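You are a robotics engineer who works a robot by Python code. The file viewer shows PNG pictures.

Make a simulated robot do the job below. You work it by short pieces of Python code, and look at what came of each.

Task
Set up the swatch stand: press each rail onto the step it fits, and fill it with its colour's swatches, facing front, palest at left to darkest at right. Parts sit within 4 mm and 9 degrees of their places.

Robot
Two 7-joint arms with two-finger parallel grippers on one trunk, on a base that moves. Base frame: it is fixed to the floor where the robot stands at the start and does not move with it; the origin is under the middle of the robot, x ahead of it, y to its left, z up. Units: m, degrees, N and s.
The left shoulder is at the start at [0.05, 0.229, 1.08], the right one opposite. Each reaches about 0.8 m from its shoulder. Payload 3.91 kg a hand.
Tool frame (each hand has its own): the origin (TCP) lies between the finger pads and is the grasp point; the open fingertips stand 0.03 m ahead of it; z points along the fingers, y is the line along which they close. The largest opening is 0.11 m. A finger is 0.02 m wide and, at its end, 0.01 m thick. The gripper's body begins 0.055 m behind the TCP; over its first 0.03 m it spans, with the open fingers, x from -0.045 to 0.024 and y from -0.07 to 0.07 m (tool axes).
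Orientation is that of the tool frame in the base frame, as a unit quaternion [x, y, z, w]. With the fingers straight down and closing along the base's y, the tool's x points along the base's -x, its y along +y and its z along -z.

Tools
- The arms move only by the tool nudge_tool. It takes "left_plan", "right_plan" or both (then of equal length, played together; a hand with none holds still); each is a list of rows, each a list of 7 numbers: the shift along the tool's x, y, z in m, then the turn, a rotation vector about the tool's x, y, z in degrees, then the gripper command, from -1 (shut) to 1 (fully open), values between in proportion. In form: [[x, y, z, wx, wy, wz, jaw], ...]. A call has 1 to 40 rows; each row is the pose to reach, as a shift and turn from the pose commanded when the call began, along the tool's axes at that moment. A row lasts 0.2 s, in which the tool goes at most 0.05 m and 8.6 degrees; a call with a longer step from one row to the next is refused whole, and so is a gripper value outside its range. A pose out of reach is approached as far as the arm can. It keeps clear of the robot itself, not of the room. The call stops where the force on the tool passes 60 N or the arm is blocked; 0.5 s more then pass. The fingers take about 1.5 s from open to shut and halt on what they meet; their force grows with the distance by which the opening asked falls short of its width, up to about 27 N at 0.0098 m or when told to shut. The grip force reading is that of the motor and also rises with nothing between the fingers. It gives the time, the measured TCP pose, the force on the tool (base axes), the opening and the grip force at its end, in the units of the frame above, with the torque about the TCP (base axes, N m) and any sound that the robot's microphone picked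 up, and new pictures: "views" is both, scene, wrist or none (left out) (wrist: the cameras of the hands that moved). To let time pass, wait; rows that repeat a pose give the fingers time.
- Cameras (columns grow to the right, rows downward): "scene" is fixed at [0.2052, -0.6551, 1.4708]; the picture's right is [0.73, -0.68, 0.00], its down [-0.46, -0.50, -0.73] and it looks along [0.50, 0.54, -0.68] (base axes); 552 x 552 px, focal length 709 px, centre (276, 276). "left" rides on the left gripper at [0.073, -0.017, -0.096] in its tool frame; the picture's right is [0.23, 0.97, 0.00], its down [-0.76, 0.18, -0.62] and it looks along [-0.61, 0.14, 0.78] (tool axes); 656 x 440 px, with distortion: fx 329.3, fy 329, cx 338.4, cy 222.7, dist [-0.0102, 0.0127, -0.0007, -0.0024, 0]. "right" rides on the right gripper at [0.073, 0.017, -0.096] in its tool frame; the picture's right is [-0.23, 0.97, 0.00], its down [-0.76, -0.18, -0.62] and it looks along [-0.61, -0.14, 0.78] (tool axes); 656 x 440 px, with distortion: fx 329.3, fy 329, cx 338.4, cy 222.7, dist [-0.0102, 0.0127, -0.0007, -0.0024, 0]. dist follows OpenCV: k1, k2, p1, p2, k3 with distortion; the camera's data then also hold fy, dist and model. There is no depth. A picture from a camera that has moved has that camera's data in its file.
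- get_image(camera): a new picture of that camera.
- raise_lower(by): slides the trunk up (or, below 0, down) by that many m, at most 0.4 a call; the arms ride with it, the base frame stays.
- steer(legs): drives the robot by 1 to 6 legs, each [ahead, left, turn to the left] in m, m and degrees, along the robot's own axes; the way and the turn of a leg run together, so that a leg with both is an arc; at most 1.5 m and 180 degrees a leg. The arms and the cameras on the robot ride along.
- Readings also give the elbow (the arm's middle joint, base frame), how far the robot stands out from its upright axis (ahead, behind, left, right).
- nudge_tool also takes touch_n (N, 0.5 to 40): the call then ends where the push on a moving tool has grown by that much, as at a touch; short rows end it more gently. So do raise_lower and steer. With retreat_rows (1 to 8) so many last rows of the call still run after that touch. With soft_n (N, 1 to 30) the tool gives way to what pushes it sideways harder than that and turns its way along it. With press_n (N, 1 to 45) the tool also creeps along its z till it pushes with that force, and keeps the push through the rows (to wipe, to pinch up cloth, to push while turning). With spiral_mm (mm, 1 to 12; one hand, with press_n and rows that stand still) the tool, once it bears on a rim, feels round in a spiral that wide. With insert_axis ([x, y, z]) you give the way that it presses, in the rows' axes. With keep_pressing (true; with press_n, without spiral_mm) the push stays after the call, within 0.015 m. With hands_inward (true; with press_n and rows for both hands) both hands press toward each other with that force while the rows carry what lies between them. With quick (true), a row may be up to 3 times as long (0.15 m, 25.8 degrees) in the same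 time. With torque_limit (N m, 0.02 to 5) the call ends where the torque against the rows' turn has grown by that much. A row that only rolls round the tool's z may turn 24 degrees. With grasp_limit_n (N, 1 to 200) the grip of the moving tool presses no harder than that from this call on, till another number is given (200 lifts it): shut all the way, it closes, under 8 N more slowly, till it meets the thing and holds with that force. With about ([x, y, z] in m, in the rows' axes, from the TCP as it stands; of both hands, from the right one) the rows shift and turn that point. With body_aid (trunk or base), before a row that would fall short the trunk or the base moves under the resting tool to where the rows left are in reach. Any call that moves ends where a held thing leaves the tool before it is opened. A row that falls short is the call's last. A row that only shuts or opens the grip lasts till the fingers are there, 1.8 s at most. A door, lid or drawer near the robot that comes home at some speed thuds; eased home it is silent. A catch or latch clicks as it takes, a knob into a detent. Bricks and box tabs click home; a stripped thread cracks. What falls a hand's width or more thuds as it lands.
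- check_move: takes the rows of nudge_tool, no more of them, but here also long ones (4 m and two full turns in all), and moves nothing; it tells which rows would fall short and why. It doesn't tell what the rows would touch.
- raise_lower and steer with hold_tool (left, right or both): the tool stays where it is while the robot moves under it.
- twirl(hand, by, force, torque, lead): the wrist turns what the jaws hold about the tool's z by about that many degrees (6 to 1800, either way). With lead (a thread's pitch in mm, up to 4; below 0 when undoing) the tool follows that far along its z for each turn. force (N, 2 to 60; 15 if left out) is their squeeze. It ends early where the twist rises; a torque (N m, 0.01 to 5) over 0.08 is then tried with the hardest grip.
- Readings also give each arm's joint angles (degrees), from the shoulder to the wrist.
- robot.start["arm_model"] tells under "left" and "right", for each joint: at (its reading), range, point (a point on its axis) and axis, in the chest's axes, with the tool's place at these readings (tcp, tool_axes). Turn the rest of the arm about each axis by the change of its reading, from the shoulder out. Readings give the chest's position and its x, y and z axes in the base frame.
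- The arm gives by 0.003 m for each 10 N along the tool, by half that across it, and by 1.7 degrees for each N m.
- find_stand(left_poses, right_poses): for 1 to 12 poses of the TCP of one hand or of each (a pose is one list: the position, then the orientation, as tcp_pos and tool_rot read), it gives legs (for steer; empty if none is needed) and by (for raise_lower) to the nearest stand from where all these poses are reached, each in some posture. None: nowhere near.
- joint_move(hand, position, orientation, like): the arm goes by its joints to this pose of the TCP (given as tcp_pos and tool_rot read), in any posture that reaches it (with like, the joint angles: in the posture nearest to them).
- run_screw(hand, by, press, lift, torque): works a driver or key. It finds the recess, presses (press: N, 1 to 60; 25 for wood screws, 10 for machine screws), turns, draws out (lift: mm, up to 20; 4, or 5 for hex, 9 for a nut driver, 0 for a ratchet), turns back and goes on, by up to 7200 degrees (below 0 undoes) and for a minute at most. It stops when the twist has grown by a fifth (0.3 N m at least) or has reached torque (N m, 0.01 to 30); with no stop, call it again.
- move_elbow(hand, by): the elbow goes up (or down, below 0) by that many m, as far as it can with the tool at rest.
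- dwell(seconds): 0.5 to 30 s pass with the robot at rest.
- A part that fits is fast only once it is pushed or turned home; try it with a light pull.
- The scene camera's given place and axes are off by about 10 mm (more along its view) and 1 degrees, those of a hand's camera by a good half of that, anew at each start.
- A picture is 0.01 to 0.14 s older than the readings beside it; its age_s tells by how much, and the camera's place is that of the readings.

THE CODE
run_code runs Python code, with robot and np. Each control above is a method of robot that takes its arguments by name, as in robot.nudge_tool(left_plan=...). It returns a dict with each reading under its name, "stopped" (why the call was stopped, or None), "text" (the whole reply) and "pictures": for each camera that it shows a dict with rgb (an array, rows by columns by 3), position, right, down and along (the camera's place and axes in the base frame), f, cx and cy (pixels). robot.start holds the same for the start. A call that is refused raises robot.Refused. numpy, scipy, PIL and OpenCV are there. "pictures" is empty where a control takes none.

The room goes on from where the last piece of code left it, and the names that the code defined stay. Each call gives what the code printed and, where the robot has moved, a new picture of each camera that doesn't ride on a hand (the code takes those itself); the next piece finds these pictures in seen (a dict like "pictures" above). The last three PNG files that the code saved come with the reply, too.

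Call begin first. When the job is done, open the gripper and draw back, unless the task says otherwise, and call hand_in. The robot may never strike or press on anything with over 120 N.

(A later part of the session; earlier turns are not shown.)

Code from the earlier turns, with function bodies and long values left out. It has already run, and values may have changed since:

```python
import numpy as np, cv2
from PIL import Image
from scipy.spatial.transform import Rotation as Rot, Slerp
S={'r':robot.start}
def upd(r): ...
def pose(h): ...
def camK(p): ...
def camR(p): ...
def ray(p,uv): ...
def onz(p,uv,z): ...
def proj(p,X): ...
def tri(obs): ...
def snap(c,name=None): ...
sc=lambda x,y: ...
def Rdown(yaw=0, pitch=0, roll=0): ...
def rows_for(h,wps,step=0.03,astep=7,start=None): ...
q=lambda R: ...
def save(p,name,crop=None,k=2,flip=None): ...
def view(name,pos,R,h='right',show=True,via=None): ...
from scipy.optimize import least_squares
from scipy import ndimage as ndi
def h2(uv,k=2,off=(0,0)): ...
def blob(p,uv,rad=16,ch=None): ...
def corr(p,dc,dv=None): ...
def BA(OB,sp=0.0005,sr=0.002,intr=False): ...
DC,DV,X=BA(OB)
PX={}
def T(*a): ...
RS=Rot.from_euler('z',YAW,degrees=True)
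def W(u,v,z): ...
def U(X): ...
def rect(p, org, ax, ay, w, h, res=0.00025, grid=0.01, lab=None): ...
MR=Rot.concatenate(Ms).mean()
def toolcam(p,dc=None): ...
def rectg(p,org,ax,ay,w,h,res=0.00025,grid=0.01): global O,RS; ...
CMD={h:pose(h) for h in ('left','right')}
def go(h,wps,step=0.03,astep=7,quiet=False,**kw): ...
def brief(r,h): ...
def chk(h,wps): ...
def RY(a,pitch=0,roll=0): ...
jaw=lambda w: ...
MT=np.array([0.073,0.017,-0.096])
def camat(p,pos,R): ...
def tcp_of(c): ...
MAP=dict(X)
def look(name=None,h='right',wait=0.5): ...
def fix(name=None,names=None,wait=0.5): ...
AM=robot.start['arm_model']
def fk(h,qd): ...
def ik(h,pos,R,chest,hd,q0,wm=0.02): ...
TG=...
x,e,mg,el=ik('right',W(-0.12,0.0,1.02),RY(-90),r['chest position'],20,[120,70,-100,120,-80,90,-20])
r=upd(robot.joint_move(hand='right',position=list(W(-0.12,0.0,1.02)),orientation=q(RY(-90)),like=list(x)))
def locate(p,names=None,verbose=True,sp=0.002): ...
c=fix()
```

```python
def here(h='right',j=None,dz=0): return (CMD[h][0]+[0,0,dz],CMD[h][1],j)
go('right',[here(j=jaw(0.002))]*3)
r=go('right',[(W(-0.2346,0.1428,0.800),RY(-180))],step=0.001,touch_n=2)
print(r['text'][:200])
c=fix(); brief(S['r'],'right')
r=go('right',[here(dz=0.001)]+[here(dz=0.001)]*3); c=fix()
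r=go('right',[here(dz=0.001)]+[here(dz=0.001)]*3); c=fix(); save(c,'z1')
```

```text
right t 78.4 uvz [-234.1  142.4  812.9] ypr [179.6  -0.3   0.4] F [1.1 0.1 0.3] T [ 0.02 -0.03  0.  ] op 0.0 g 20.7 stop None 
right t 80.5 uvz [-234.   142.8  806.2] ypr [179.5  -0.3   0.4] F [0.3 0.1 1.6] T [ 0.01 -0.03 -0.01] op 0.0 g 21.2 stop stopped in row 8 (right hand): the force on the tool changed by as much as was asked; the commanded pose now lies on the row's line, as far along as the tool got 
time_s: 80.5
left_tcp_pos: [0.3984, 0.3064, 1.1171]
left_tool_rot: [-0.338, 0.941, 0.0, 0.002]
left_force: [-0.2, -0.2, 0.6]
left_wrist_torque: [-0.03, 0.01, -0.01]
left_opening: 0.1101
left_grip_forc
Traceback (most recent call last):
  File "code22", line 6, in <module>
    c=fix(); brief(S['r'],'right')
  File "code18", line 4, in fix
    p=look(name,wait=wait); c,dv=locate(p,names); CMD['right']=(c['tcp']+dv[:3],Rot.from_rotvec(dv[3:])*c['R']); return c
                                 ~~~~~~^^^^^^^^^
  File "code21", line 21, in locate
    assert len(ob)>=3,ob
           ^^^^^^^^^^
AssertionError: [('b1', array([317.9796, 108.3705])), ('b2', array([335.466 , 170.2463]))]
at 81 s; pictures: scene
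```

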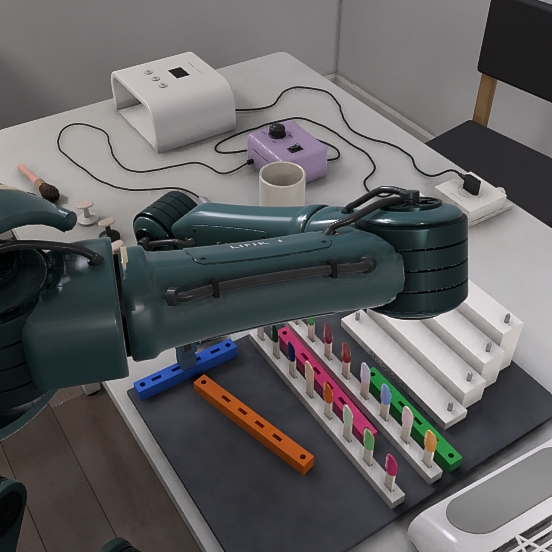

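```python
def blob(p,uv,rad=16,win=7,thr=0.55):
    k=4; u,v=int(round(uv[0])),int(round(uv[1])); win=int(win); rad=max(rad,win+6)
    V=p['rgb'].max(2).astype(np.float32)
    V=np.pad(V,rad,mode='edge')[v:v+2*rad+1,u:u+2*rad+1]
    W_=cv2.resize(V,None,fx=k,fy=k,interpolation=cv2.INTER_CUBIC)
    c=int((rad+0.5)*k); lo=np.median(W_[c-3:c+4,c-3:c+4]); hi=np.percentile(W_[c-win*k:c+win*k,c-win*k:c+win*k],70)
    if hi-lo<20: return None
    lab,n=ndi.label(W_<lo+thr*(hi-lo)); l=lab[c,c]
    if l==0: return None
    m=ndi.binary_fill_holes(lab==l)
    if m[0].any() or m[-1].any() or m[:,0].any() or m[:,-1].any(): return None
    yy,xx=np.nonzero(m); return np.array([(xx.mean()+.5)/k-.5+u-rad,(yy.mean()+.5)/k-.5+v-rad])
def blobs(c,pts,tol):
    ob=[]
    for n,Xp in pts.items():
        uv=proj(c,Xp)[0]; d=(Xp-c['position'])@c['along']
        if d<0.05 or not(12<uv[0]<644 and 12<uv[1]<428): continue
        b=blob(c,uv,rad=int(329*0.011/d)+4,win=max(6,329*0.0065/d))
        if b is not None and np.linalg.norm(b-uv)<tol: ob.append((n,b))
    return ob
def locate(p,names=None,verbose=True,sp=0.002):
    c0=camat(p,*p['cmd']); dv=np.zeros(6); names=names or list(MAP)
    dv[:3]=p['tcp']-p['cmd'][0]
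    V=p['rgb'].max(2).astype(np.float32); ker=np.ones((25,25),np.uint8); bh=cv2.morphologyEx(V,cv2.MORPH_BLACKHAT,ker); sat=cv2.morphologyEx(V-p['rgb'].min(2),cv2.MORPH_CLOSE,ker)
    sc_=cv2.GaussianBlur(bh*(sat>50),(0,0),2); A=np.array([MAP[n] for n in names]); best=(-1,None)
    A=A[(A-c0['position'])@c0['along']>0.05]
    for du in np.arange(-3,3.1,1):
        for dw in np.arange(-3,3.1,1):
            d=dv.copy(); d[:2]+=[du/1000,dw/1000]; uv=proj(corr(c0,DC,d),A)
            s=ndi.map_coordinates(sc_,uv[:,::-1].T,order=1).sum()
            if s>best[0]: best=(s,d)
    dv=best[1]
    for it in range(2):
        ob=blobs(corr(c0,DC,dv),{n:MAP[n] for n in names},5 if it==0 else 1.0)
        assert len(ob)>=3,ob
        A=np.array([MAP[n] for n,b in ob]); B=np.array([b for n,b in ob])
        dm=p['tcp']-p['cmd'][0]
        s=least_squares(lambda d:np.r_[((proj(corr(c0,DC,d),A)-B)/0.15).ravel(),(d[:3]-dm)/sp,d[3:]/0.004],dv,x_scale=0.001,loss='soft_l1'); dv=s.x
    c=corr(c0,DC,dv)
    if verbose: print('loc',[n for n,b in ob],'res',np.round(np.abs(proj(c,A)-B).mean(),2),'act',np.round(U(c0['tcp']+dv[:3])*1000,1),'act-cmd',np.round(RS.inv().apply(dv[:3])*1000,2),np.round(np.degrees(RS.inv().apply(dv[3:])),2),'act-meas',np.round(RS.inv().apply(c0['tcp']+dv[:3]-p['tcp'])*1000,1))
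    return c,dv
c=fix()
go('right',[here(dz=0.004)]+[here(dz=0.004,j=jaw(0.028))]*4); c=fix()
go('right',[(W(-0.2346,0.1428,0.801),RY(-180))],step=0.003); c=fix()
go('right',[(W(-0.2346,0.1428,0.801),RY(-180))],step=0.003); c=fix()
go('right',[here(j=-1)]*3); c=fix(); save(c,'z1')
```

```text
loc ['b0', 'b1', 'o0', 'o1', 'o2'] res 0.23 act [-233.2  143.   808. ] act-cmd [0.82 0.23 1.84] [ 0.34 -0.09 -0.04] act-meas [0.7 0.1 1.8]
right t 83.0 uvz [-234.5  142.4  810.7] ypr [179.6  -0.3   0.4] F [0.1 0.1 0.1] T [-0.    0.01  0.02] op 0.0283 g 0.1 stop None 
loc ['b0', 'b1', 'b3', 'b4', 'b5', 'o0', 'o1', 'o2'] res 0.21 act [-233.8  142.7  811.3] act-cmd [-0.61 -0.38 -0.74] [-0.13 -0.52  0.05] act-meas [0.7 0.2 0.6]
right t 84.6 uvz [-234.2  142.1  801. ] ypr [-179.9   -0.6    0. ] F [ 0.5 -0.   0.5] T [-0.05 -0.05 -0.04] op 0.0283 g 0.2 stop None 
loc ['b0', 'b1', 'b3', 'b4', 'b5', 'o0', 'o1', 'o2'] res 0.22 act [-234.   142.5  801.2] act-cmd [ 0.64 -0.31  0.21] [0.13 0.04 0.01] act-meas [0.2 0.5 0.2]
right t 85.9 uvz [-234.8  142.   800.9] ypr [-179.9   -0.6    0. ] F [0.3 0.4 0.8] T [-0.01 -0.02 -0.02] op 0.0283 g 0.1 stop None 
loc ['b0', 'b1', 'b2', 'b3', 'b4', 'b5', 'o0', 'o1', 'o2'] res 0.25 act [-234.8  143.1  801.2] act-cmd [-0.23  0.26  0.2 ] [0.1  0.09 0.01] act-meas [-0.1  1.2  0.4]
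right t 87.6 uvz [-234.8  141.9  800.9] ypr [-179.9   -0.6    0. ] F [0.2 0.7 0.1] T [-0.02 -0.01 -0.01] op 0.0176 g 27.0 stop None 
loc ['b0', 'b1', 'b3', 'o0', 'o1', 'o2'] res 0.17 act [-234.8  142.5  801. ] act-cmd [ 0.05 -0.53 -0.24] [ 0.36  0.31 -0.28] act-meas [-0.   0.7  0.1]
at 88 s; pictures: scene, z1.png
```

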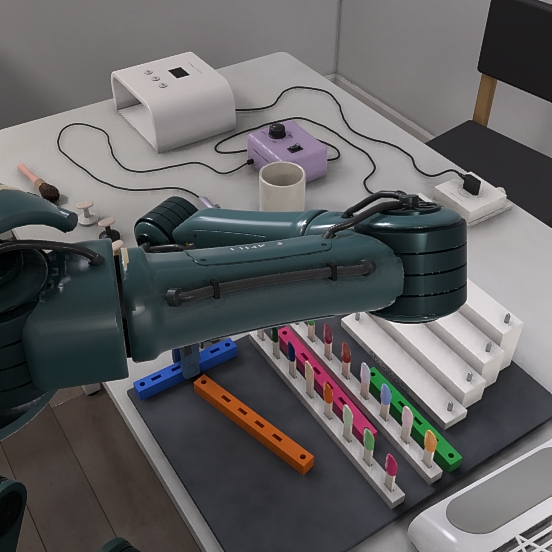

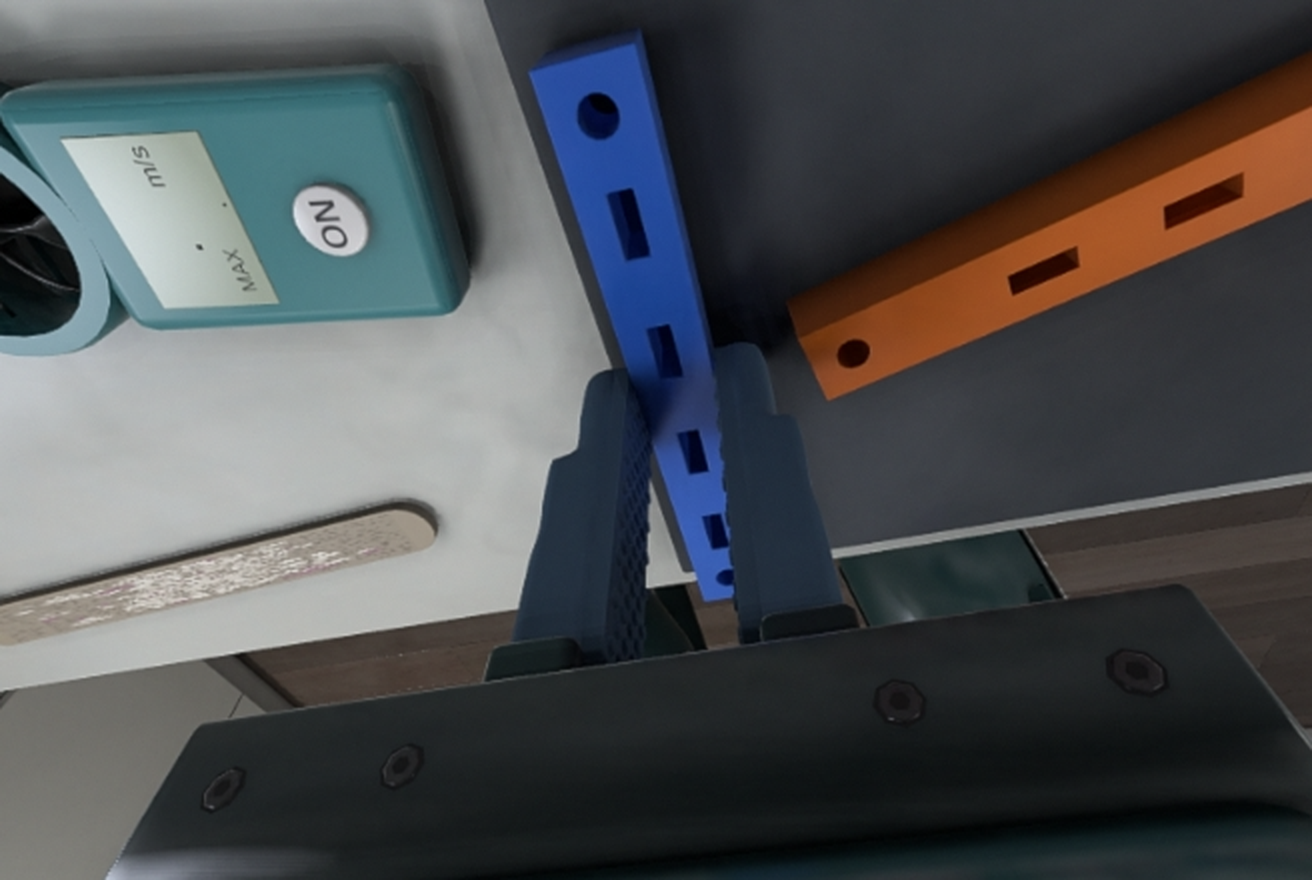

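```python
def meas_pose(p):
    # two independent readings: TCP and camera place
    Rc=Rot.from_matrix(camR(p).T)*MR.inv(); R=Rot.concatenate([Rc,p['R']]).mean()
    return (p['tcp']+p['position']-R.apply(MT))/2,R
def look(name=None,h='right',wait=0.5):
    if wait: upd(robot.dwell(seconds=wait))
    p=snap(h,name); p['cmd']=CMD[h]; p['meas']=meas_pose(p); return p
def locate(p,names=None,verbose=True,sp=0.0008):
    c0=camat(p,*p['meas']); dv=np.zeros(6); names=names or list(MAP); ob=[]
    for it in range(2):
        ob=blobs(corr(c0,DC,dv),{n:MAP[n] for n in names},4 if it==0 else 1.2)
        if len(ob)==0: break
        A=np.array([MAP[n] for n,b in ob]); B=np.array([b for n,b in ob])
        s=least_squares(lambda d:np.r_[((proj(corr(c0,DC,d),A)-B)/0.3).ravel(),d[:3]/sp,d[3:]/0.0012],dv,x_scale=0.001,loss='soft_l1'); dv=s.x
    c=corr(c0,DC,dv); c['act']=(c0['tcp']+dv[:3],Rot.from_rotvec(dv[3:])*c0['R'])
    if verbose: print('loc',len(ob),'res',np.round(np.abs(proj(c,A)-B).mean(),2) if ob else None,'act',np.round(U(c['act'][0])*1000,1),'act-cmd',np.round(RS.inv().apply(c['act'][0]-p['cmd'][0])*1000,2),np.round(np.degrees(RS.inv().apply((c['act'][1]*p['cmd'][1].inv()).as_rotvec())),2),'act-meas',np.round(RS.inv().apply(dv[:3])*1000,1))
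    return c,dv
def fix(name=None,names=None,wait=0.5):
    p=look(name,wait=wait); c,dv=locate(p,names); CMD['right']=c['act']; return c
SPAN=dict(p=0.182,o=0.162,g=0.142,b=0.122)
def railpts(col): return np.array([[SPAN[col]/2,0,0],[.042,0,0],[.014,0,0],[-.014,0,0],[-.042,0,0],[-SPAN[col]/2,0,0]])
def inhand(p,col,x0=0,z0=0.025):
    tc=toolcam(p); x=np.array([x0,0,z0,0,0.]); L=railpts(col)
    F=lambda x: x[:3]+Rot.from_euler('yz',x[3:]).apply(L)
    for it in range(2):
        ob=blobs(tc,dict(enumerate(F(x))),5 if it==0 else 1.5); idx=[n for n,b in ob]; B=np.array([b for n,b in ob])
        x=least_squares(lambda x:np.r_[((proj(tc,F(x)[idx])-B)/0.3).ravel(),x[1]/0.001,(x[2]-z0)/0.001,x[3]/0.02,x[4]/0.02],x,x_scale=0.001).x
    print('inhand',idx,np.round(x[:3]*1000,2),np.round(np.degrees(x[3:]),2),'res',np.round(np.abs(proj(tc,F(x)[idx])-B).max(),2)); return x
for i in range(6): MAP.pop('b%d'%i)
p=look(); inhand(p,'b'); CMD['right']=p['meas']
go('right',[here(dz=0.02)],step=0.005); p=look(); inhand(p,'b')
go('right',[(W(-0.2346,0.1428,0.93),RY(-180)),(W(0.1077,0,0.93),RY(-90))],step=0.025,astep=6)
c=fix(); hx=inhand(c,'b'); save(c,'z1')
```

```text
inhand [0, 1, 3] [-0.09 -0.44 25.66] [ 0.29 -0.03] res 0.07
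right t 90.0 uvz [-235.8  141.6  820.4] ypr [179.9  -0.7   0.1] F [-0.   0.1 -0.1] T [ 0.01  0.   -0.07] op 0.0176 g 27.0 stop None 
inhand [0, 1, 3] [-0.12 -0.46 25.72] [ 0.27 -0.02] res 0.08
right t 95.0 uvz [108.3   1.1 931.5] ypr [-89.9   0.3   0.1] F [-0.9 -0.3 -0.8] T [0.01 0.   0.  ] op 0.0176 g 26.8 stop None 
loc 10 res 0.06 act [106.5   1.7 930.4] act-cmd [-1.17  1.69  0.4 ] [-0.06  0.07  0.13] act-meas [-0.6  0.7 -0.2]
inhand [0, 1, 2, 3, 4] [-1.04 -0.83 27.46] [-1.31 -0.57] res 1.0
at 95 s; pictures: scene, z1.png
```

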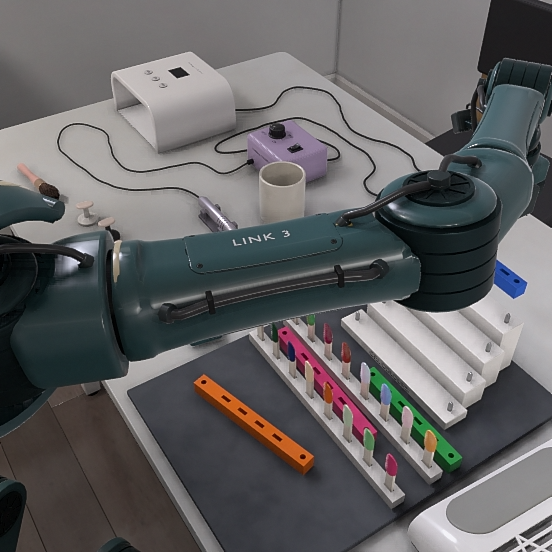

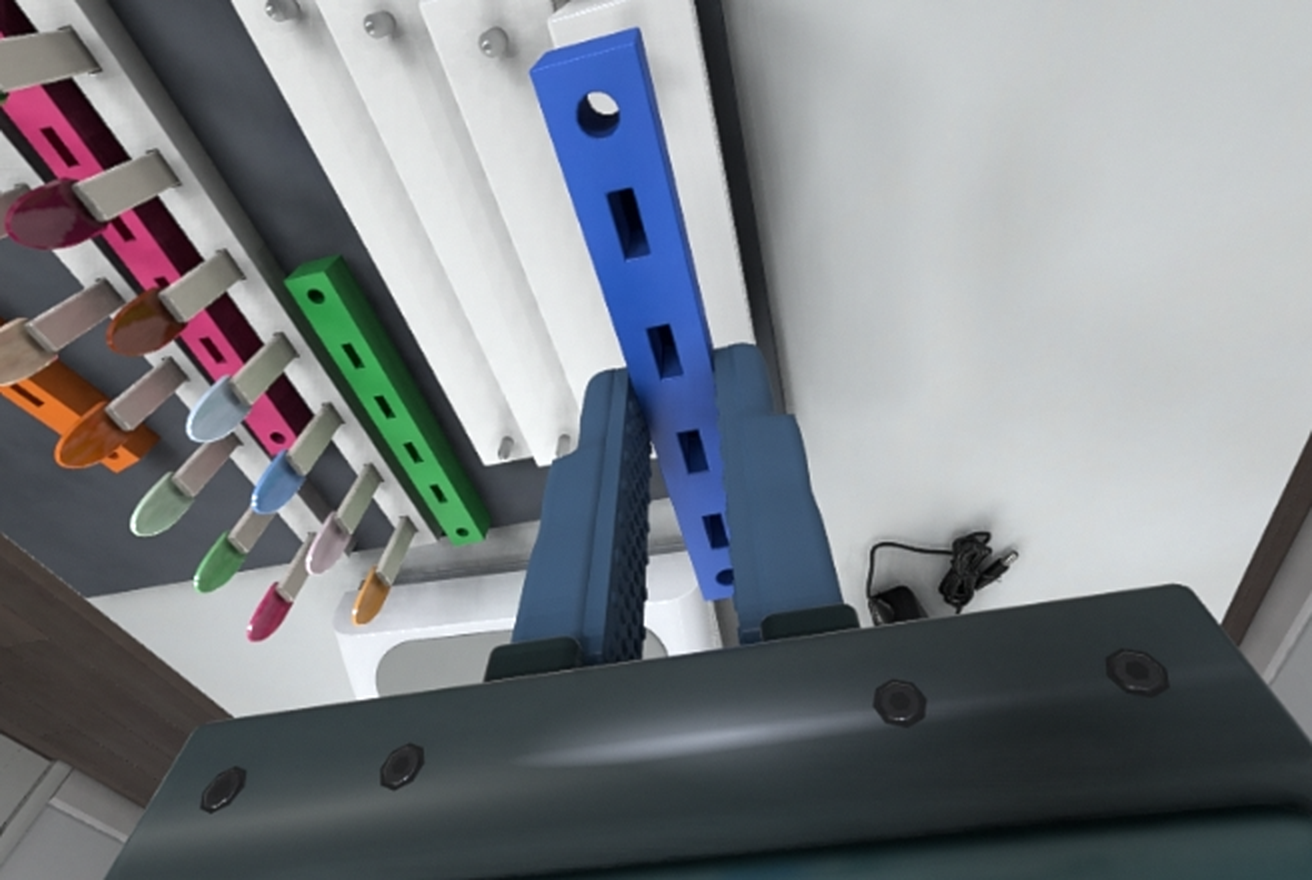

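```python
def overlay(c,pts,name,crop=None,k=2,lines=()):
    im=cv2.resize(c['rgb'],None,fx=k,fy=k,interpolation=cv2.INTER_CUBIC)
    for Xp in pts:
        uv=(proj(c,Xp)[0]+0.5)*k-0.5; cv2.circle(im,tuple(int(round(a*16)) for a in uv),32,(255,0,0),-1,cv2.LINE_AA,4)
    for A,B in lines:
        uv=(proj(c,np.linspace(A,B,10))+0.5)*k-0.5; cv2.polylines(im,[np.round(uv*16).astype(np.int32)],False,(255,0,0),1,cv2.LINE_AA,4)
    if crop: im=im[crop[1]*k:crop[3]*k,crop[0]*k:crop[2]*k]
    Image.fromarray(im).save(name+'.png')
STU=dict(p=0.0,o=0.0359,g=0.0718,b=0.1077); STZ=dict(p=0.7712,o=0.7932,g=0.8152,b=0.8372)
off=np.array([-0.0001,-0.00045,0]); R_=RY(-90)
tgt=lambda z: W(STU['b'],0.0002,z)-R_.apply(off)
go('right',[(tgt(0.90),R_)],step=0.01); c=fix()
go('right',[(tgt(0.898),R_)],step=0.01); c=fix()
overlay(c,list(PX.values()),'z1')
r=go('right',[(tgt(0.878),R_)],step=0.001,touch_n=4); print(r['text'][-400:])
c=fix(); brief(S['r'],'right'); overlay(c,list(PX.values()),'z2')
```

```text
right t 96.7 uvz [109.9   0.4 899.9] ypr [-89.9  -0.1  -0.1] F [-0.2  0.1 -1. ] T [ 0.02  0.   -0.02] op 0.0176 g 27.1 stop None 
loc 8 res 0.07 act [108.2   0.6 900. ] act-cmd [ 0.04  0.27 -0.02] [-0.03 -0.    0.12] act-meas [-0.8  0.3  0.1]
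right t 97.6 uvz [109.1  -0.8 898.2] ypr [-89.9  -0.1  -0.1] F [-0.6  0.3 -0.4] T [ 0.    0.03 -0.05] op 0.0176 g 27.3 stop None 
loc 8 res 0.07 act [108.3   0.5 897.5] act-cmd [ 0.17  0.18 -0.49] [-0.01  0.08  0.12] act-meas [-0.2  1.5 -0.4]
right t 102.4 uvz [109.1  -0.8 879.7] ypr [-90.   -0.2   0. ] F [-1.7 -0.7  2.3] T [-0.18  0.14 -0.04] op 0.0176 g 26.3 stop None {'heard': 'snap'}
.7]
right_elbow: [0.5627, -0.4435, 1.1233]
right joints allow a turn about the tool's z of: [230.0, -110.0]
trunk travel left (down, up): [-0.347, 0.156]
robot x, y, heading: [0.1674, -0.0861, 20.1]
stands out: [0.624, 0.295, 0.573, 0.528]
chest position: [0.1693, -0.0916, 1.1273]
chest axes: [[0.9413, 0.3376, 0.0004], [-0.3376, 0.9413, -0.0003], [-0.0005, 0.0001, 1.0]]
heard: snap
stops so far: 1
loc 8 res 0.07 act [108.   -0.4 880.2] act-cmd [-0.15 -0.68  2.24] [-0.15 -0.06  0.03] act-meas [-0.4  0.2  0.2]
right t 102.9 uvz [109.1  -0.8 879.7] ypr [-90.   -0.2   0. ] F [-1.6 -0.8  3. ] T [-0.17  0.1   0.  ] op 0.0176 g 27.4 stop None {'heard': 'snap'}
at 103 s; pictures: scene, z1.png, z2.png
```

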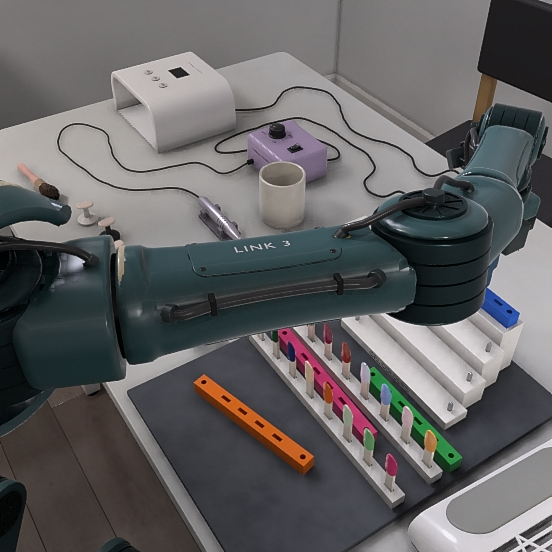

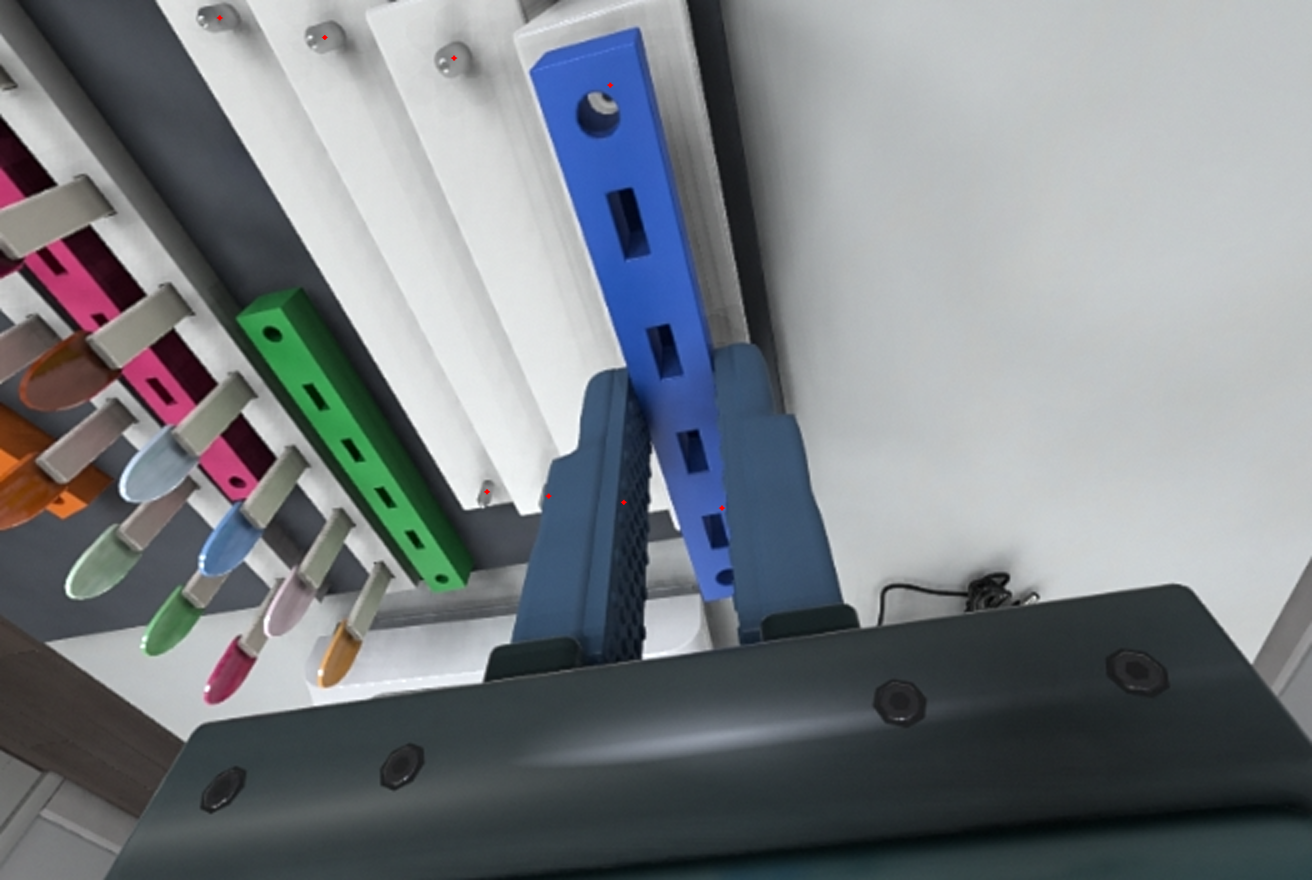

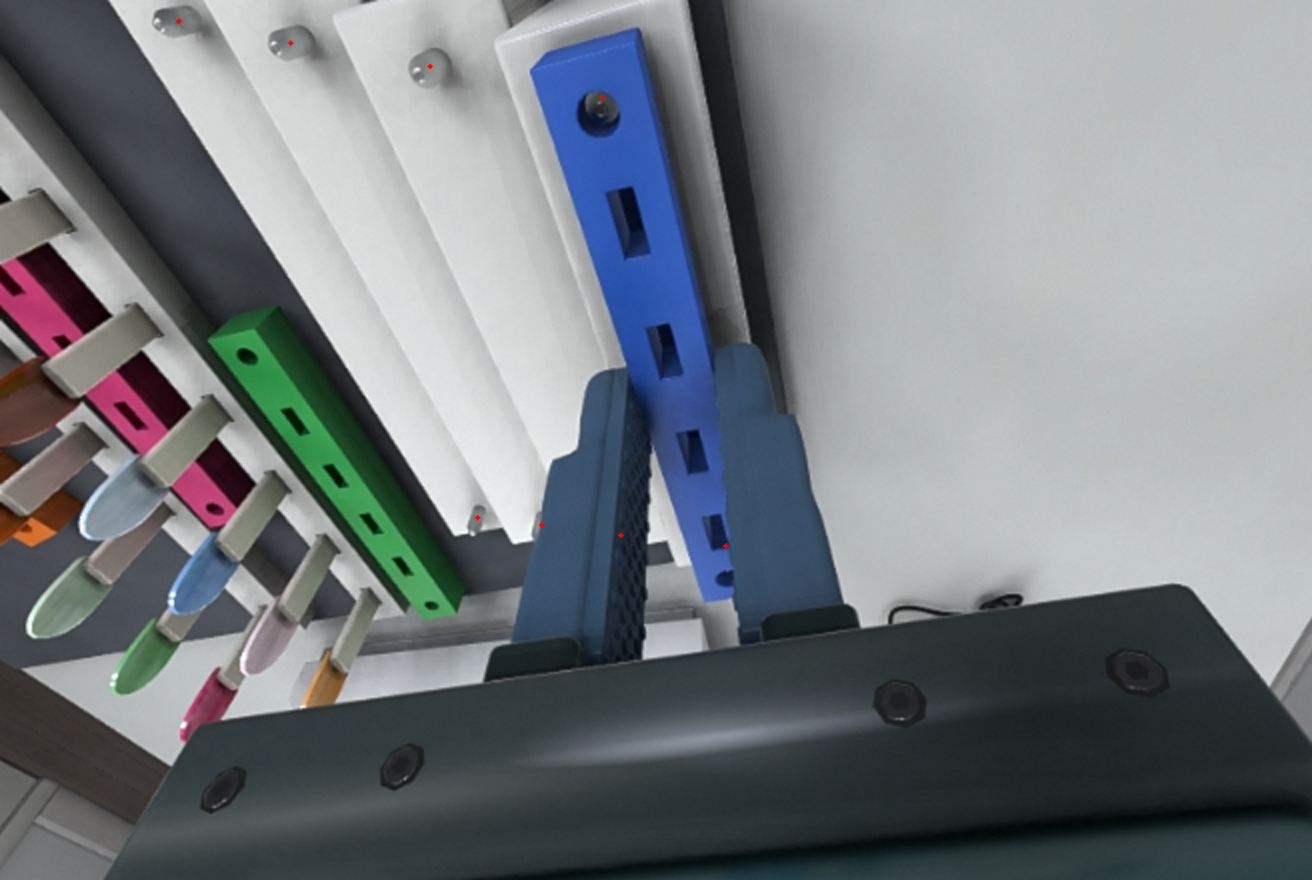

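```python
def rel(dz=0,du=0,dv=0,j=None,h='right'): return (CMD[h][0]+RS.apply([du,dv,dz]),CMD[h][1],j)
go('right',[rel(-0.0015)]*4)
go('right',[rel(0.003)]*4,step=0.001)
go('right',[rel(0.0012)]*4,step=0.001)
go('right',[rel(0.0008)]*4,step=0.001)
```

```text
right t 103.7 uvz [109.1  -0.8 879.7] ypr [-90.   -0.1   0.2] F [-0.5 -0.3  5.4] T [-0.2   0.11  0.04] op 0.0176 g 27.1 stop None 
right t 105.2 uvz [109.1  -0.8 879.7] ypr [-90.   -0.1   0.2] F [0.8 0.3 2.6] T [-0.16  0.04  0.01] op 0.0176 g 27.0 stop None 
right t 106.3 uvz [109.2  -0.9 879.7] ypr [-89.8  -0.1   0.1] F [-1.9  1.3 -2. ] T [-0.13  0.01 -0.03] op 0.0176 g 27.2 stop None 
right t 107.2 uvz [109.2  -0.9 879.7] ypr [-89.8  -0.1   0.1] F [-3.9  1.4 -2.7] T [-0.14  0.02 -0.02] op 0.0176 g 26.6 stop None
at 107 s; pictures: scene
```

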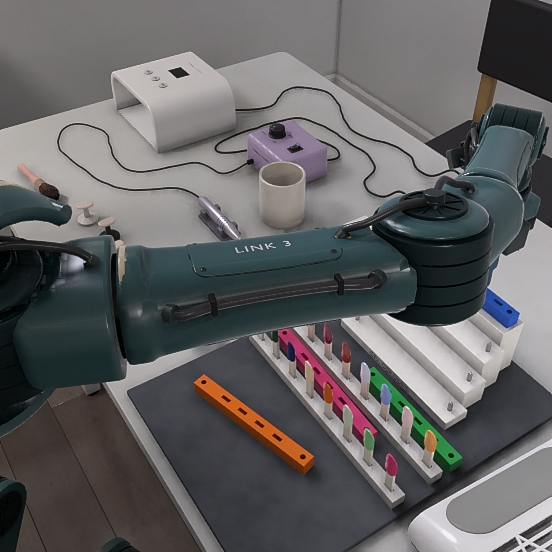

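```python
go('right',[rel(-0.0015)]*2+[rel(-0.0015,j=jaw(0.028))]*3)
CMD['right']=pose('right')
go('right',[rel(0.05)],step=0.015)
for i,l in enumerate(railpts('b')): MAP['b%d'%i]=W(STU['b'],l[0],0.855)
c=fix(); 
oc=np.mean([X['o%d'%i] for i in range(6)],0); ou=U(oc); Ro=RY(-74.8); print(ou)
go('right',[(W(-0.1,0.02,0.95),RY(-85)),(W(ou[0],ou[1],0.88),Ro)]); c=fix()
go('right',[(W(ou[0],ou[1],0.815),Ro)],step=0.02); c=fix(); print(S['r']['right_joint angles'])
go('right',[(W(ou[0],ou[1],0.802),Ro)],step=0.004); c=fix(); save(c,'z1')
```

```text
right t 108.5 uvz [109.1  -1.  881.5] ypr [-90.4   0.1   0.1] F [-0.2 -0.7 -1.6] T [ 0.    0.   -0.03] op 0.0284 g 0.2 stop None 
right t 109.7 uvz [111.2  -0.4 932.2] ypr [-90.4   0.1   0.1] F [-0.2  1.2  0.1] T [-0.01  0.03 -0.01] op 0.0284 g 0.0 stop None 
loc 15 res 0.11 act [109.5   0.3 931.2] act-cmd [ 0.37  1.35 -0.26] [-0.1   0.04 -0.07] act-meas [-0.8  0.6 -0.2]
[-0.2092  0.0265  0.7761]
right t 113.4 uvz [-209.5   24.3  879.7] ypr [-74.6  -0.    0.2] F [0.5 0.3 0.1] T [-0.01 -0.01 -0.01] op 0.0284 g 0.1 stop None 
loc 9 res 0.05 act [-209.6   25.4  879.6] act-cmd [-0.34 -1.08 -0.45] [-0.   -0.16  0.22] act-meas [ 0.4  0.2 -0.2]
right t 115.0 uvz [-210.2   24.5  814.8] ypr [-74.6  -0.    0.2] F [ 0.6  0.7 -0.3] T [-0.02 -0.02  0.  ] op 0.0284 g 0.1 stop None 
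loc 7 res 0.11 act [-210.3   25.5  814.9] act-cmd [-1.11 -0.95 -0.08] [ 0.08 -0.16  0.22] act-meas [0.  0.3 0.1]
[79.9, 76.7, -109.7, 134.9, -113.6, 71.2, -13.4]
right t 116.7 uvz [-208.5   25.7  800.4] ypr [-75.   0.   0.] F [-1.   0.7  0.4] T [-0.    0.01  0.  ] op 0.0284 g 0.3 stop None 
loc 7 res 0.12 act [-208.7   26.1  800.8] act-cmd [ 0.54 -0.4  -1.18] [ 0.01 -0.07 -0.26] act-meas [0.1 0.4 0.3]
at 117 s; pictures: scene, z1.png
```

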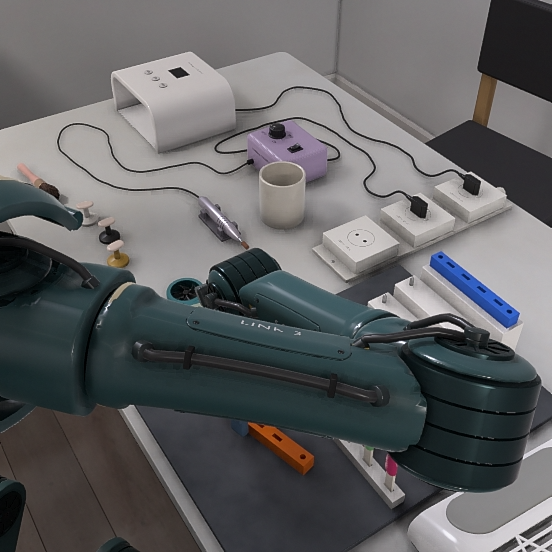

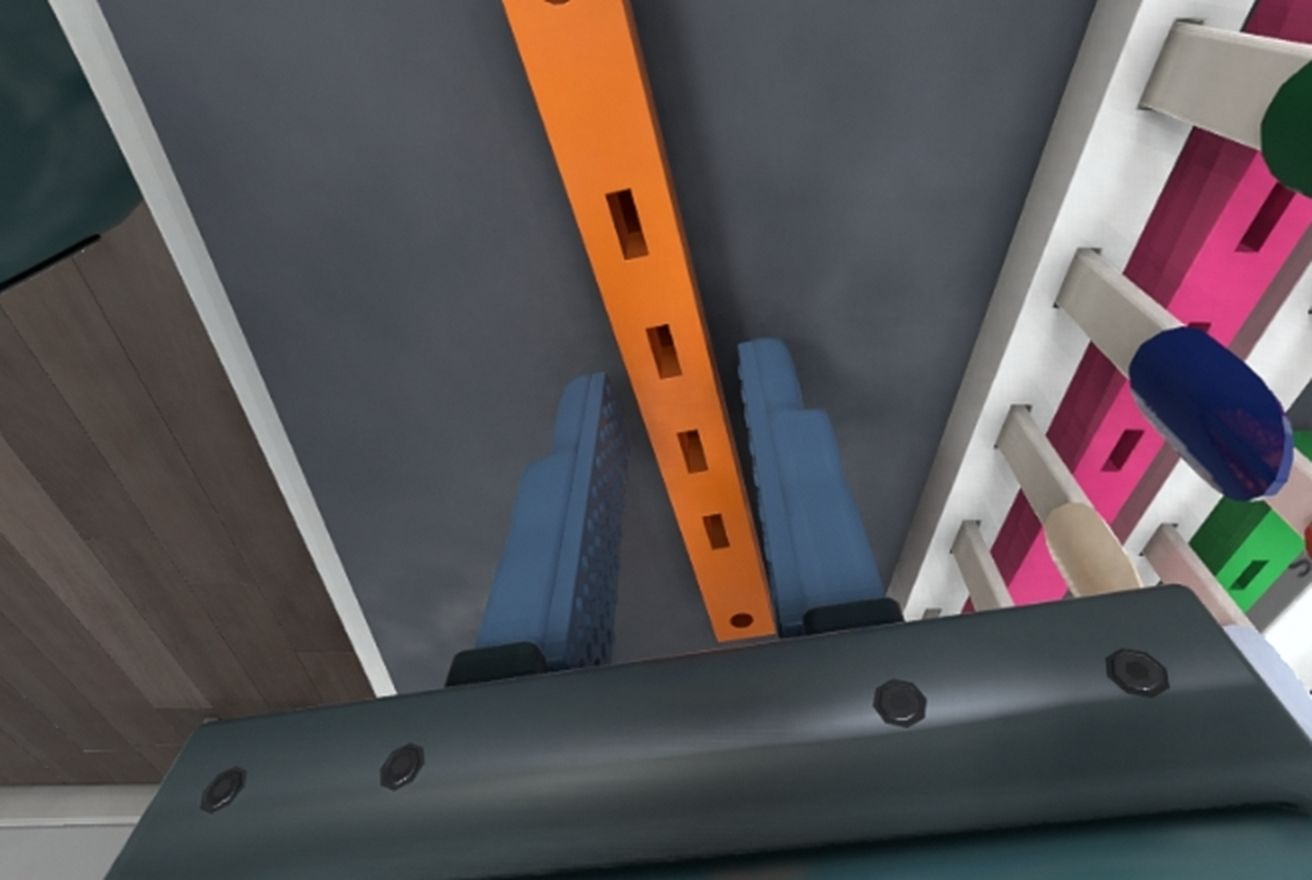

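```python
go('right',[(W(ou[0],ou[1],0.802),Ro)]*2); c=fix()
go('right',[here(j=-1)]*2); 
for i in range(6): MAP.pop('o%d'%i)
go('right',[rel(0.02)],step=0.005); p=look(); hx=inhand(p,'o',z0=0.0265)
go('right',[(W(ou[0],ou[1],0.91),Ro),(W(-0.1,0.01,0.92),RY(-85)),(W(STU['o'],0,0.92),RY(-90)),(W(STU['o'],0,0.875),RY(-90))],step=0.02,astep=6)
c=fix(); hx=inhand(c,'o',z0=0.0265); overlay(c,list(PX.values()),'z1')
```

```text
right t 118.1 uvz [-208.6   25.8  802.5] ypr [-74.7   0.2  -0.2] F [ 0.3 -0.   0.1] T [-0.03 -0.02  0.01] op 0.0284 g 0.1 stop None 
loc 7 res 0.12 act [-208.4   26.   802.3] act-cmd [ 0.82 -0.5   0.34] [0.17 0.16 0.11] act-meas [0.  0.4 0.2]
right t 119.3 uvz [-208.4   25.8  802.7] ypr [-74.7   0.2  -0.2] F [-0.4  0.8  0.1] T [-0.05 -0.03 -0.04] op 0.0174 g 26.9 stop None 
right t 120.8 uvz [-208.6   26.3  821.6] ypr [-74.8   0.2  -0.2] F [-0.3 -0.2 -1.1] T [-0.01 -0.    0.02] op 0.0174 g 26.7 stop None 
inhand [1, 2, 3] [ 0.41 -0.22 26.57] [-0.09  0.07] res 0.08
right t 125.8 uvz [ 34.6   0.4 874. ] ypr [-90.2  -0.1  -0.2] F [ 0.   0.3 -1.5] T [-0.02 -0.01  0.04] op 0.0174 g 27.0 stop None 
loc 12 res 0.12 act [ 34.9   1.1 873.8] act-cmd [-0.95  1.1  -1.16] [-0.18  0.3  -0.21] act-meas [ 0.5  0.6 -1.1]
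inhand [1, 2, 3] [ 0.4  -0.33 26.65] [0.03 0.2 ] res 0.05
at 126 s; pictures: scene, z1.png
```

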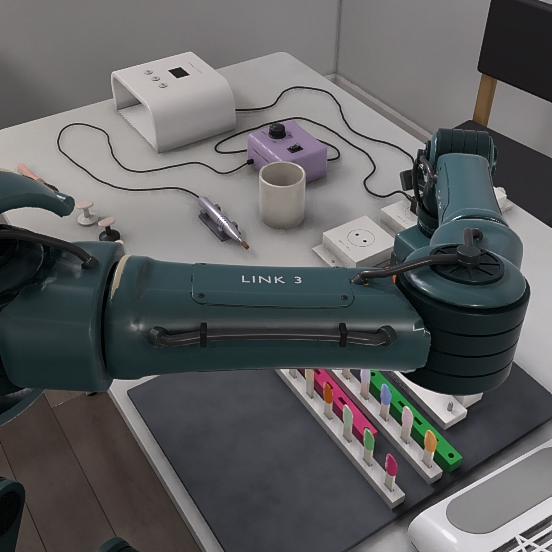

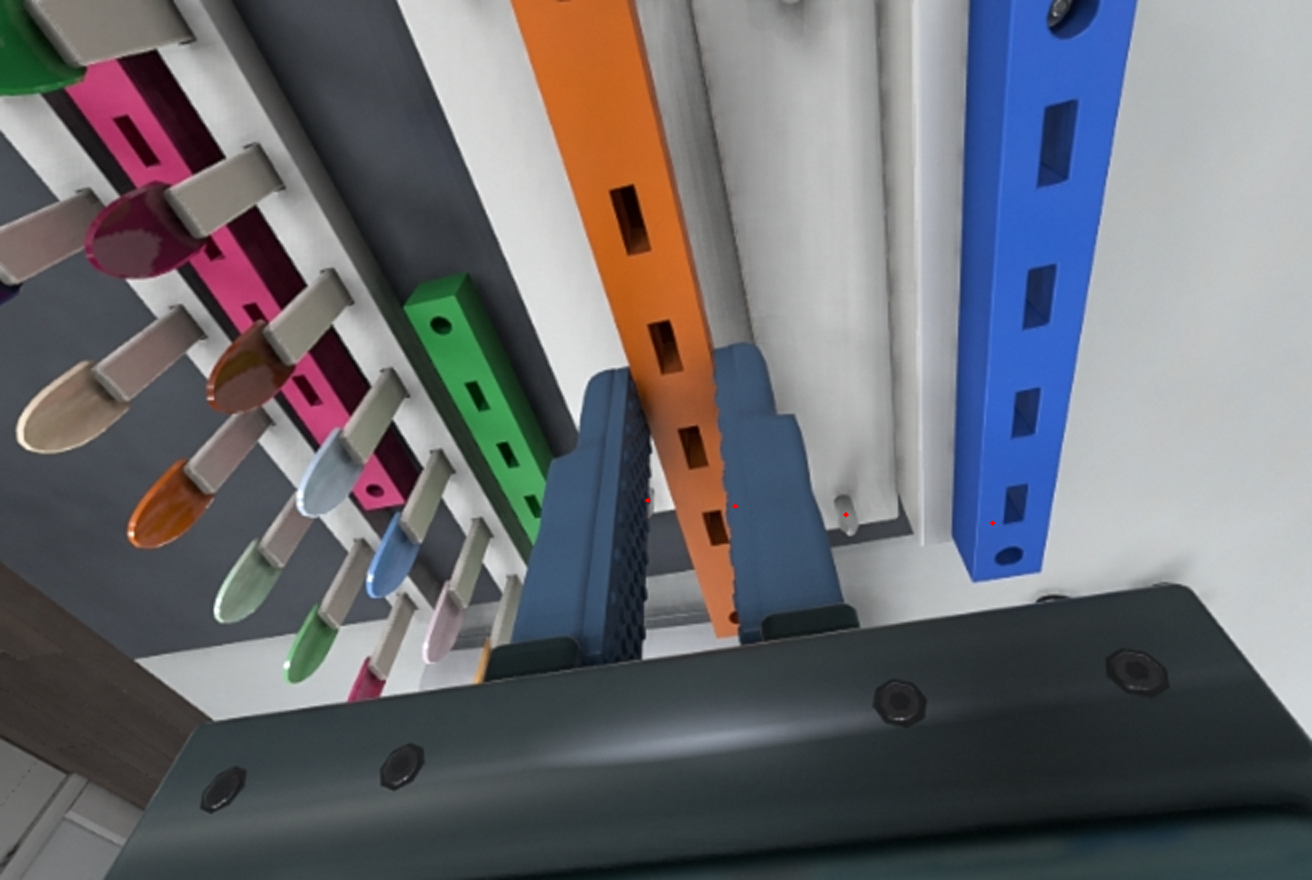

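```python
def rail_tgt(col,hx,z):
    return (W(STU[col],0.0,z)-R_.apply([hx[0],hx[1],0]),R_)
def align(tg,n=3,tol=0.0006,names=None):
    for i in range(n):
        go('right',[tg]*2,step=0.01,quiet=True); c=fix(names=names)
        e=c['act'][0]-tg[0]
        if np.abs(RS.inv().apply(e)[:2]).max()<tol: break
    return c
c=align(rail_tgt('o',hx,0.856))
r=go('right',[rail_tgt('o',hx,0.835)],step=0.001,touch_n=3)
c=fix(); brief(S['r'],'right'); inhand(c,'o',z0=0.0265); overlay(c,list(PX.values()),'z2')
```

```text
loc 10 res 0.12 act [ 35.9   0.6 856. ] act-cmd [-0.37  1.01  0.  ] [0.26 0.02 0.24] act-meas [ 0.   0.3 -0.5]
loc 11 res 0.12 act [ 36.7  -1.4 855.6] act-cmd [ 0.45 -0.97 -0.39] [-0.19 -0.05 -0.13] act-meas [-0.4  0.9 -0.2]
loc 11 res 0.13 act [ 36.4   0.1 856.4] act-cmd [0.18 0.49 0.43] [-0.21 -0.08 -0.12] act-meas [-0.4  0.7 -1.1]
right t 133.0 uvz [ 35.6  -1.7 846.8] ypr [-90.1  -0.2   0.1] F [-0.4  0.1  1.1] T [0.01 0.02 0.01] op 0.0174 g 27.1 stop stopped in row 14 (right hand): the force on the tool changed by as much as was asked; the commanded pose now lies on the row's line, as far along as the tool got 
loc 9 res 0.13 act [ 36.1  -0.4 846.2] act-cmd [ 0.48  1.35 -0.58] [ 0.04 -0.04  0.  ] act-meas [-0.2  1.  -0.4]
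right t 133.5 uvz [ 35.6  -1.7 846.8] ypr [-90.1  -0.3   0.2] F [-0.4 -0.5  1. ] T [ 0.   -0.01 -0.02] op 0.0174 g 27.4 stop None {'heard': 'snap'}
inhand [1, 2, 3] [ 0.39 -0.29 26.61] [-0.04  0.17] res 0.05
at 134 s; pictures: scene, z2.png
```

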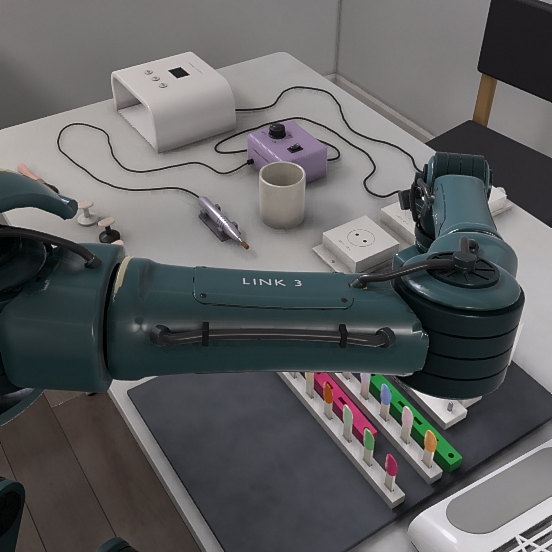

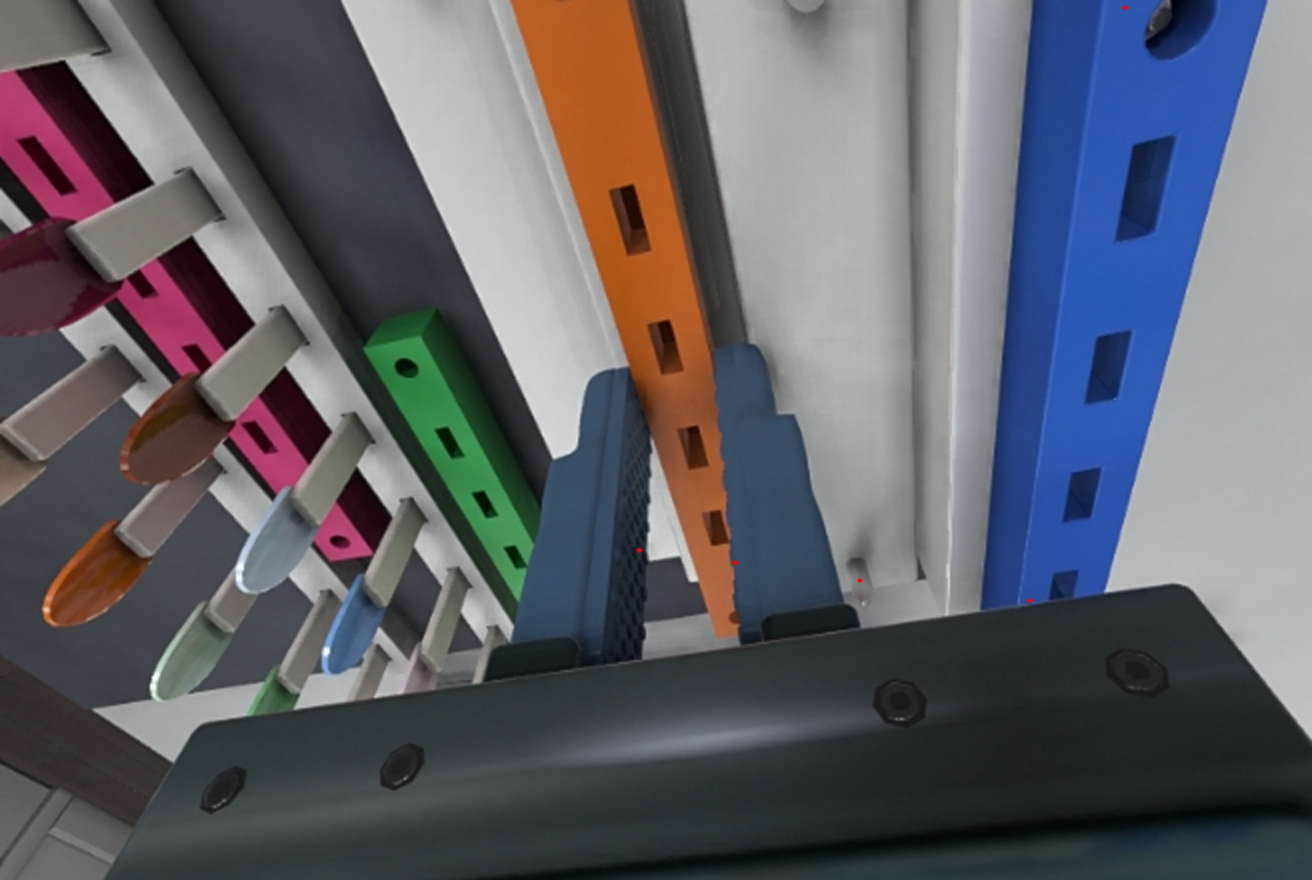

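```python
def upd(r):
    if 'left_tcp_pos' in r or 'right_tcp_pos' in r:
        d=dict(S['r']); d.pop('heard',None); d.update(r); S['r']=d
        if r.get('heard'): print('HEARD',r['heard'])
    return r
def railfit(c,col,z0,u0=None):
    L=railpts(col)[:,0]; x=np.array([STU[col] if u0 is None else u0,0,z0,0,0.])
    F=lambda x: np.array([W(x[0]+l*x[3],x[1]+l,x[2]+l*x[4]) for l in L])
    for it in range(2):
        ob=blobs(c,dict(enumerate(F(x))),6 if it==0 else 1.5); idx=[n for n,b in ob]; B=np.array([b for n,b in ob])
        if len(ob)<2: print('railfit failed',idx); return None
        x=least_squares(lambda x:np.r_[((proj(c,F(x)[idx])-B)/0.3).ravel(),(x[0]-STU[col])/0.001,x[1]/0.001,(x[2]-z0)/0.005,x[3]/0.01,x[4]/0.03],x,x_scale=0.001).x
    print('rail',col,idx,np.round(x[:3]*1000,2),np.round(np.degrees(x[3:]),2),'res',np.round(np.abs(proj(c,F(x)[idx])-B).max(),2)); return x
go('right',[rel(0.001)]+[rel(0.001,j=jaw(0.027))]*3)
go('right',[rel(0.015)],step=0.005)
c=fix(); save(c,'z1')
for z0 in (0.811,0.816,0.82): railfit(c,'o',z0)
```

```text
right t 134.6 uvz [ 36.8  -0.8 848.8] ypr [-90.1  -0.3   0.2] F [-0.1 -0.1  0. ] T [0.   0.   0.01] op 0.0267 g 0.1 stop None 
right t 135.8 uvz [ 35.5  -0.3 863.2] ypr [-90.1  -0.2   0.1] F [-0.6 -0.1 -0.6] T [ 0.02 -0.01 -0.01] op 0.0267 g 0.1 stop None 
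loc 11 res 0.12 act [ 36.3  -0.6 862.1] act-cmd [ 0.26 -0.19 -0.17] [0.08 0.05 0.01] act-meas [ 0.6 -0.2 -1.6]
rail o [1, 2, 3, 4, 5] [ 35.8   -0.35 811.25] [0.17 0.  ] res 0.04
rail o [1, 2, 3, 4, 5] [ 35.82  -0.29 811.38] [0.18 0.06] res 0.05
railfit failed [1]
at 136 s; pictures: scene, z1.png
```

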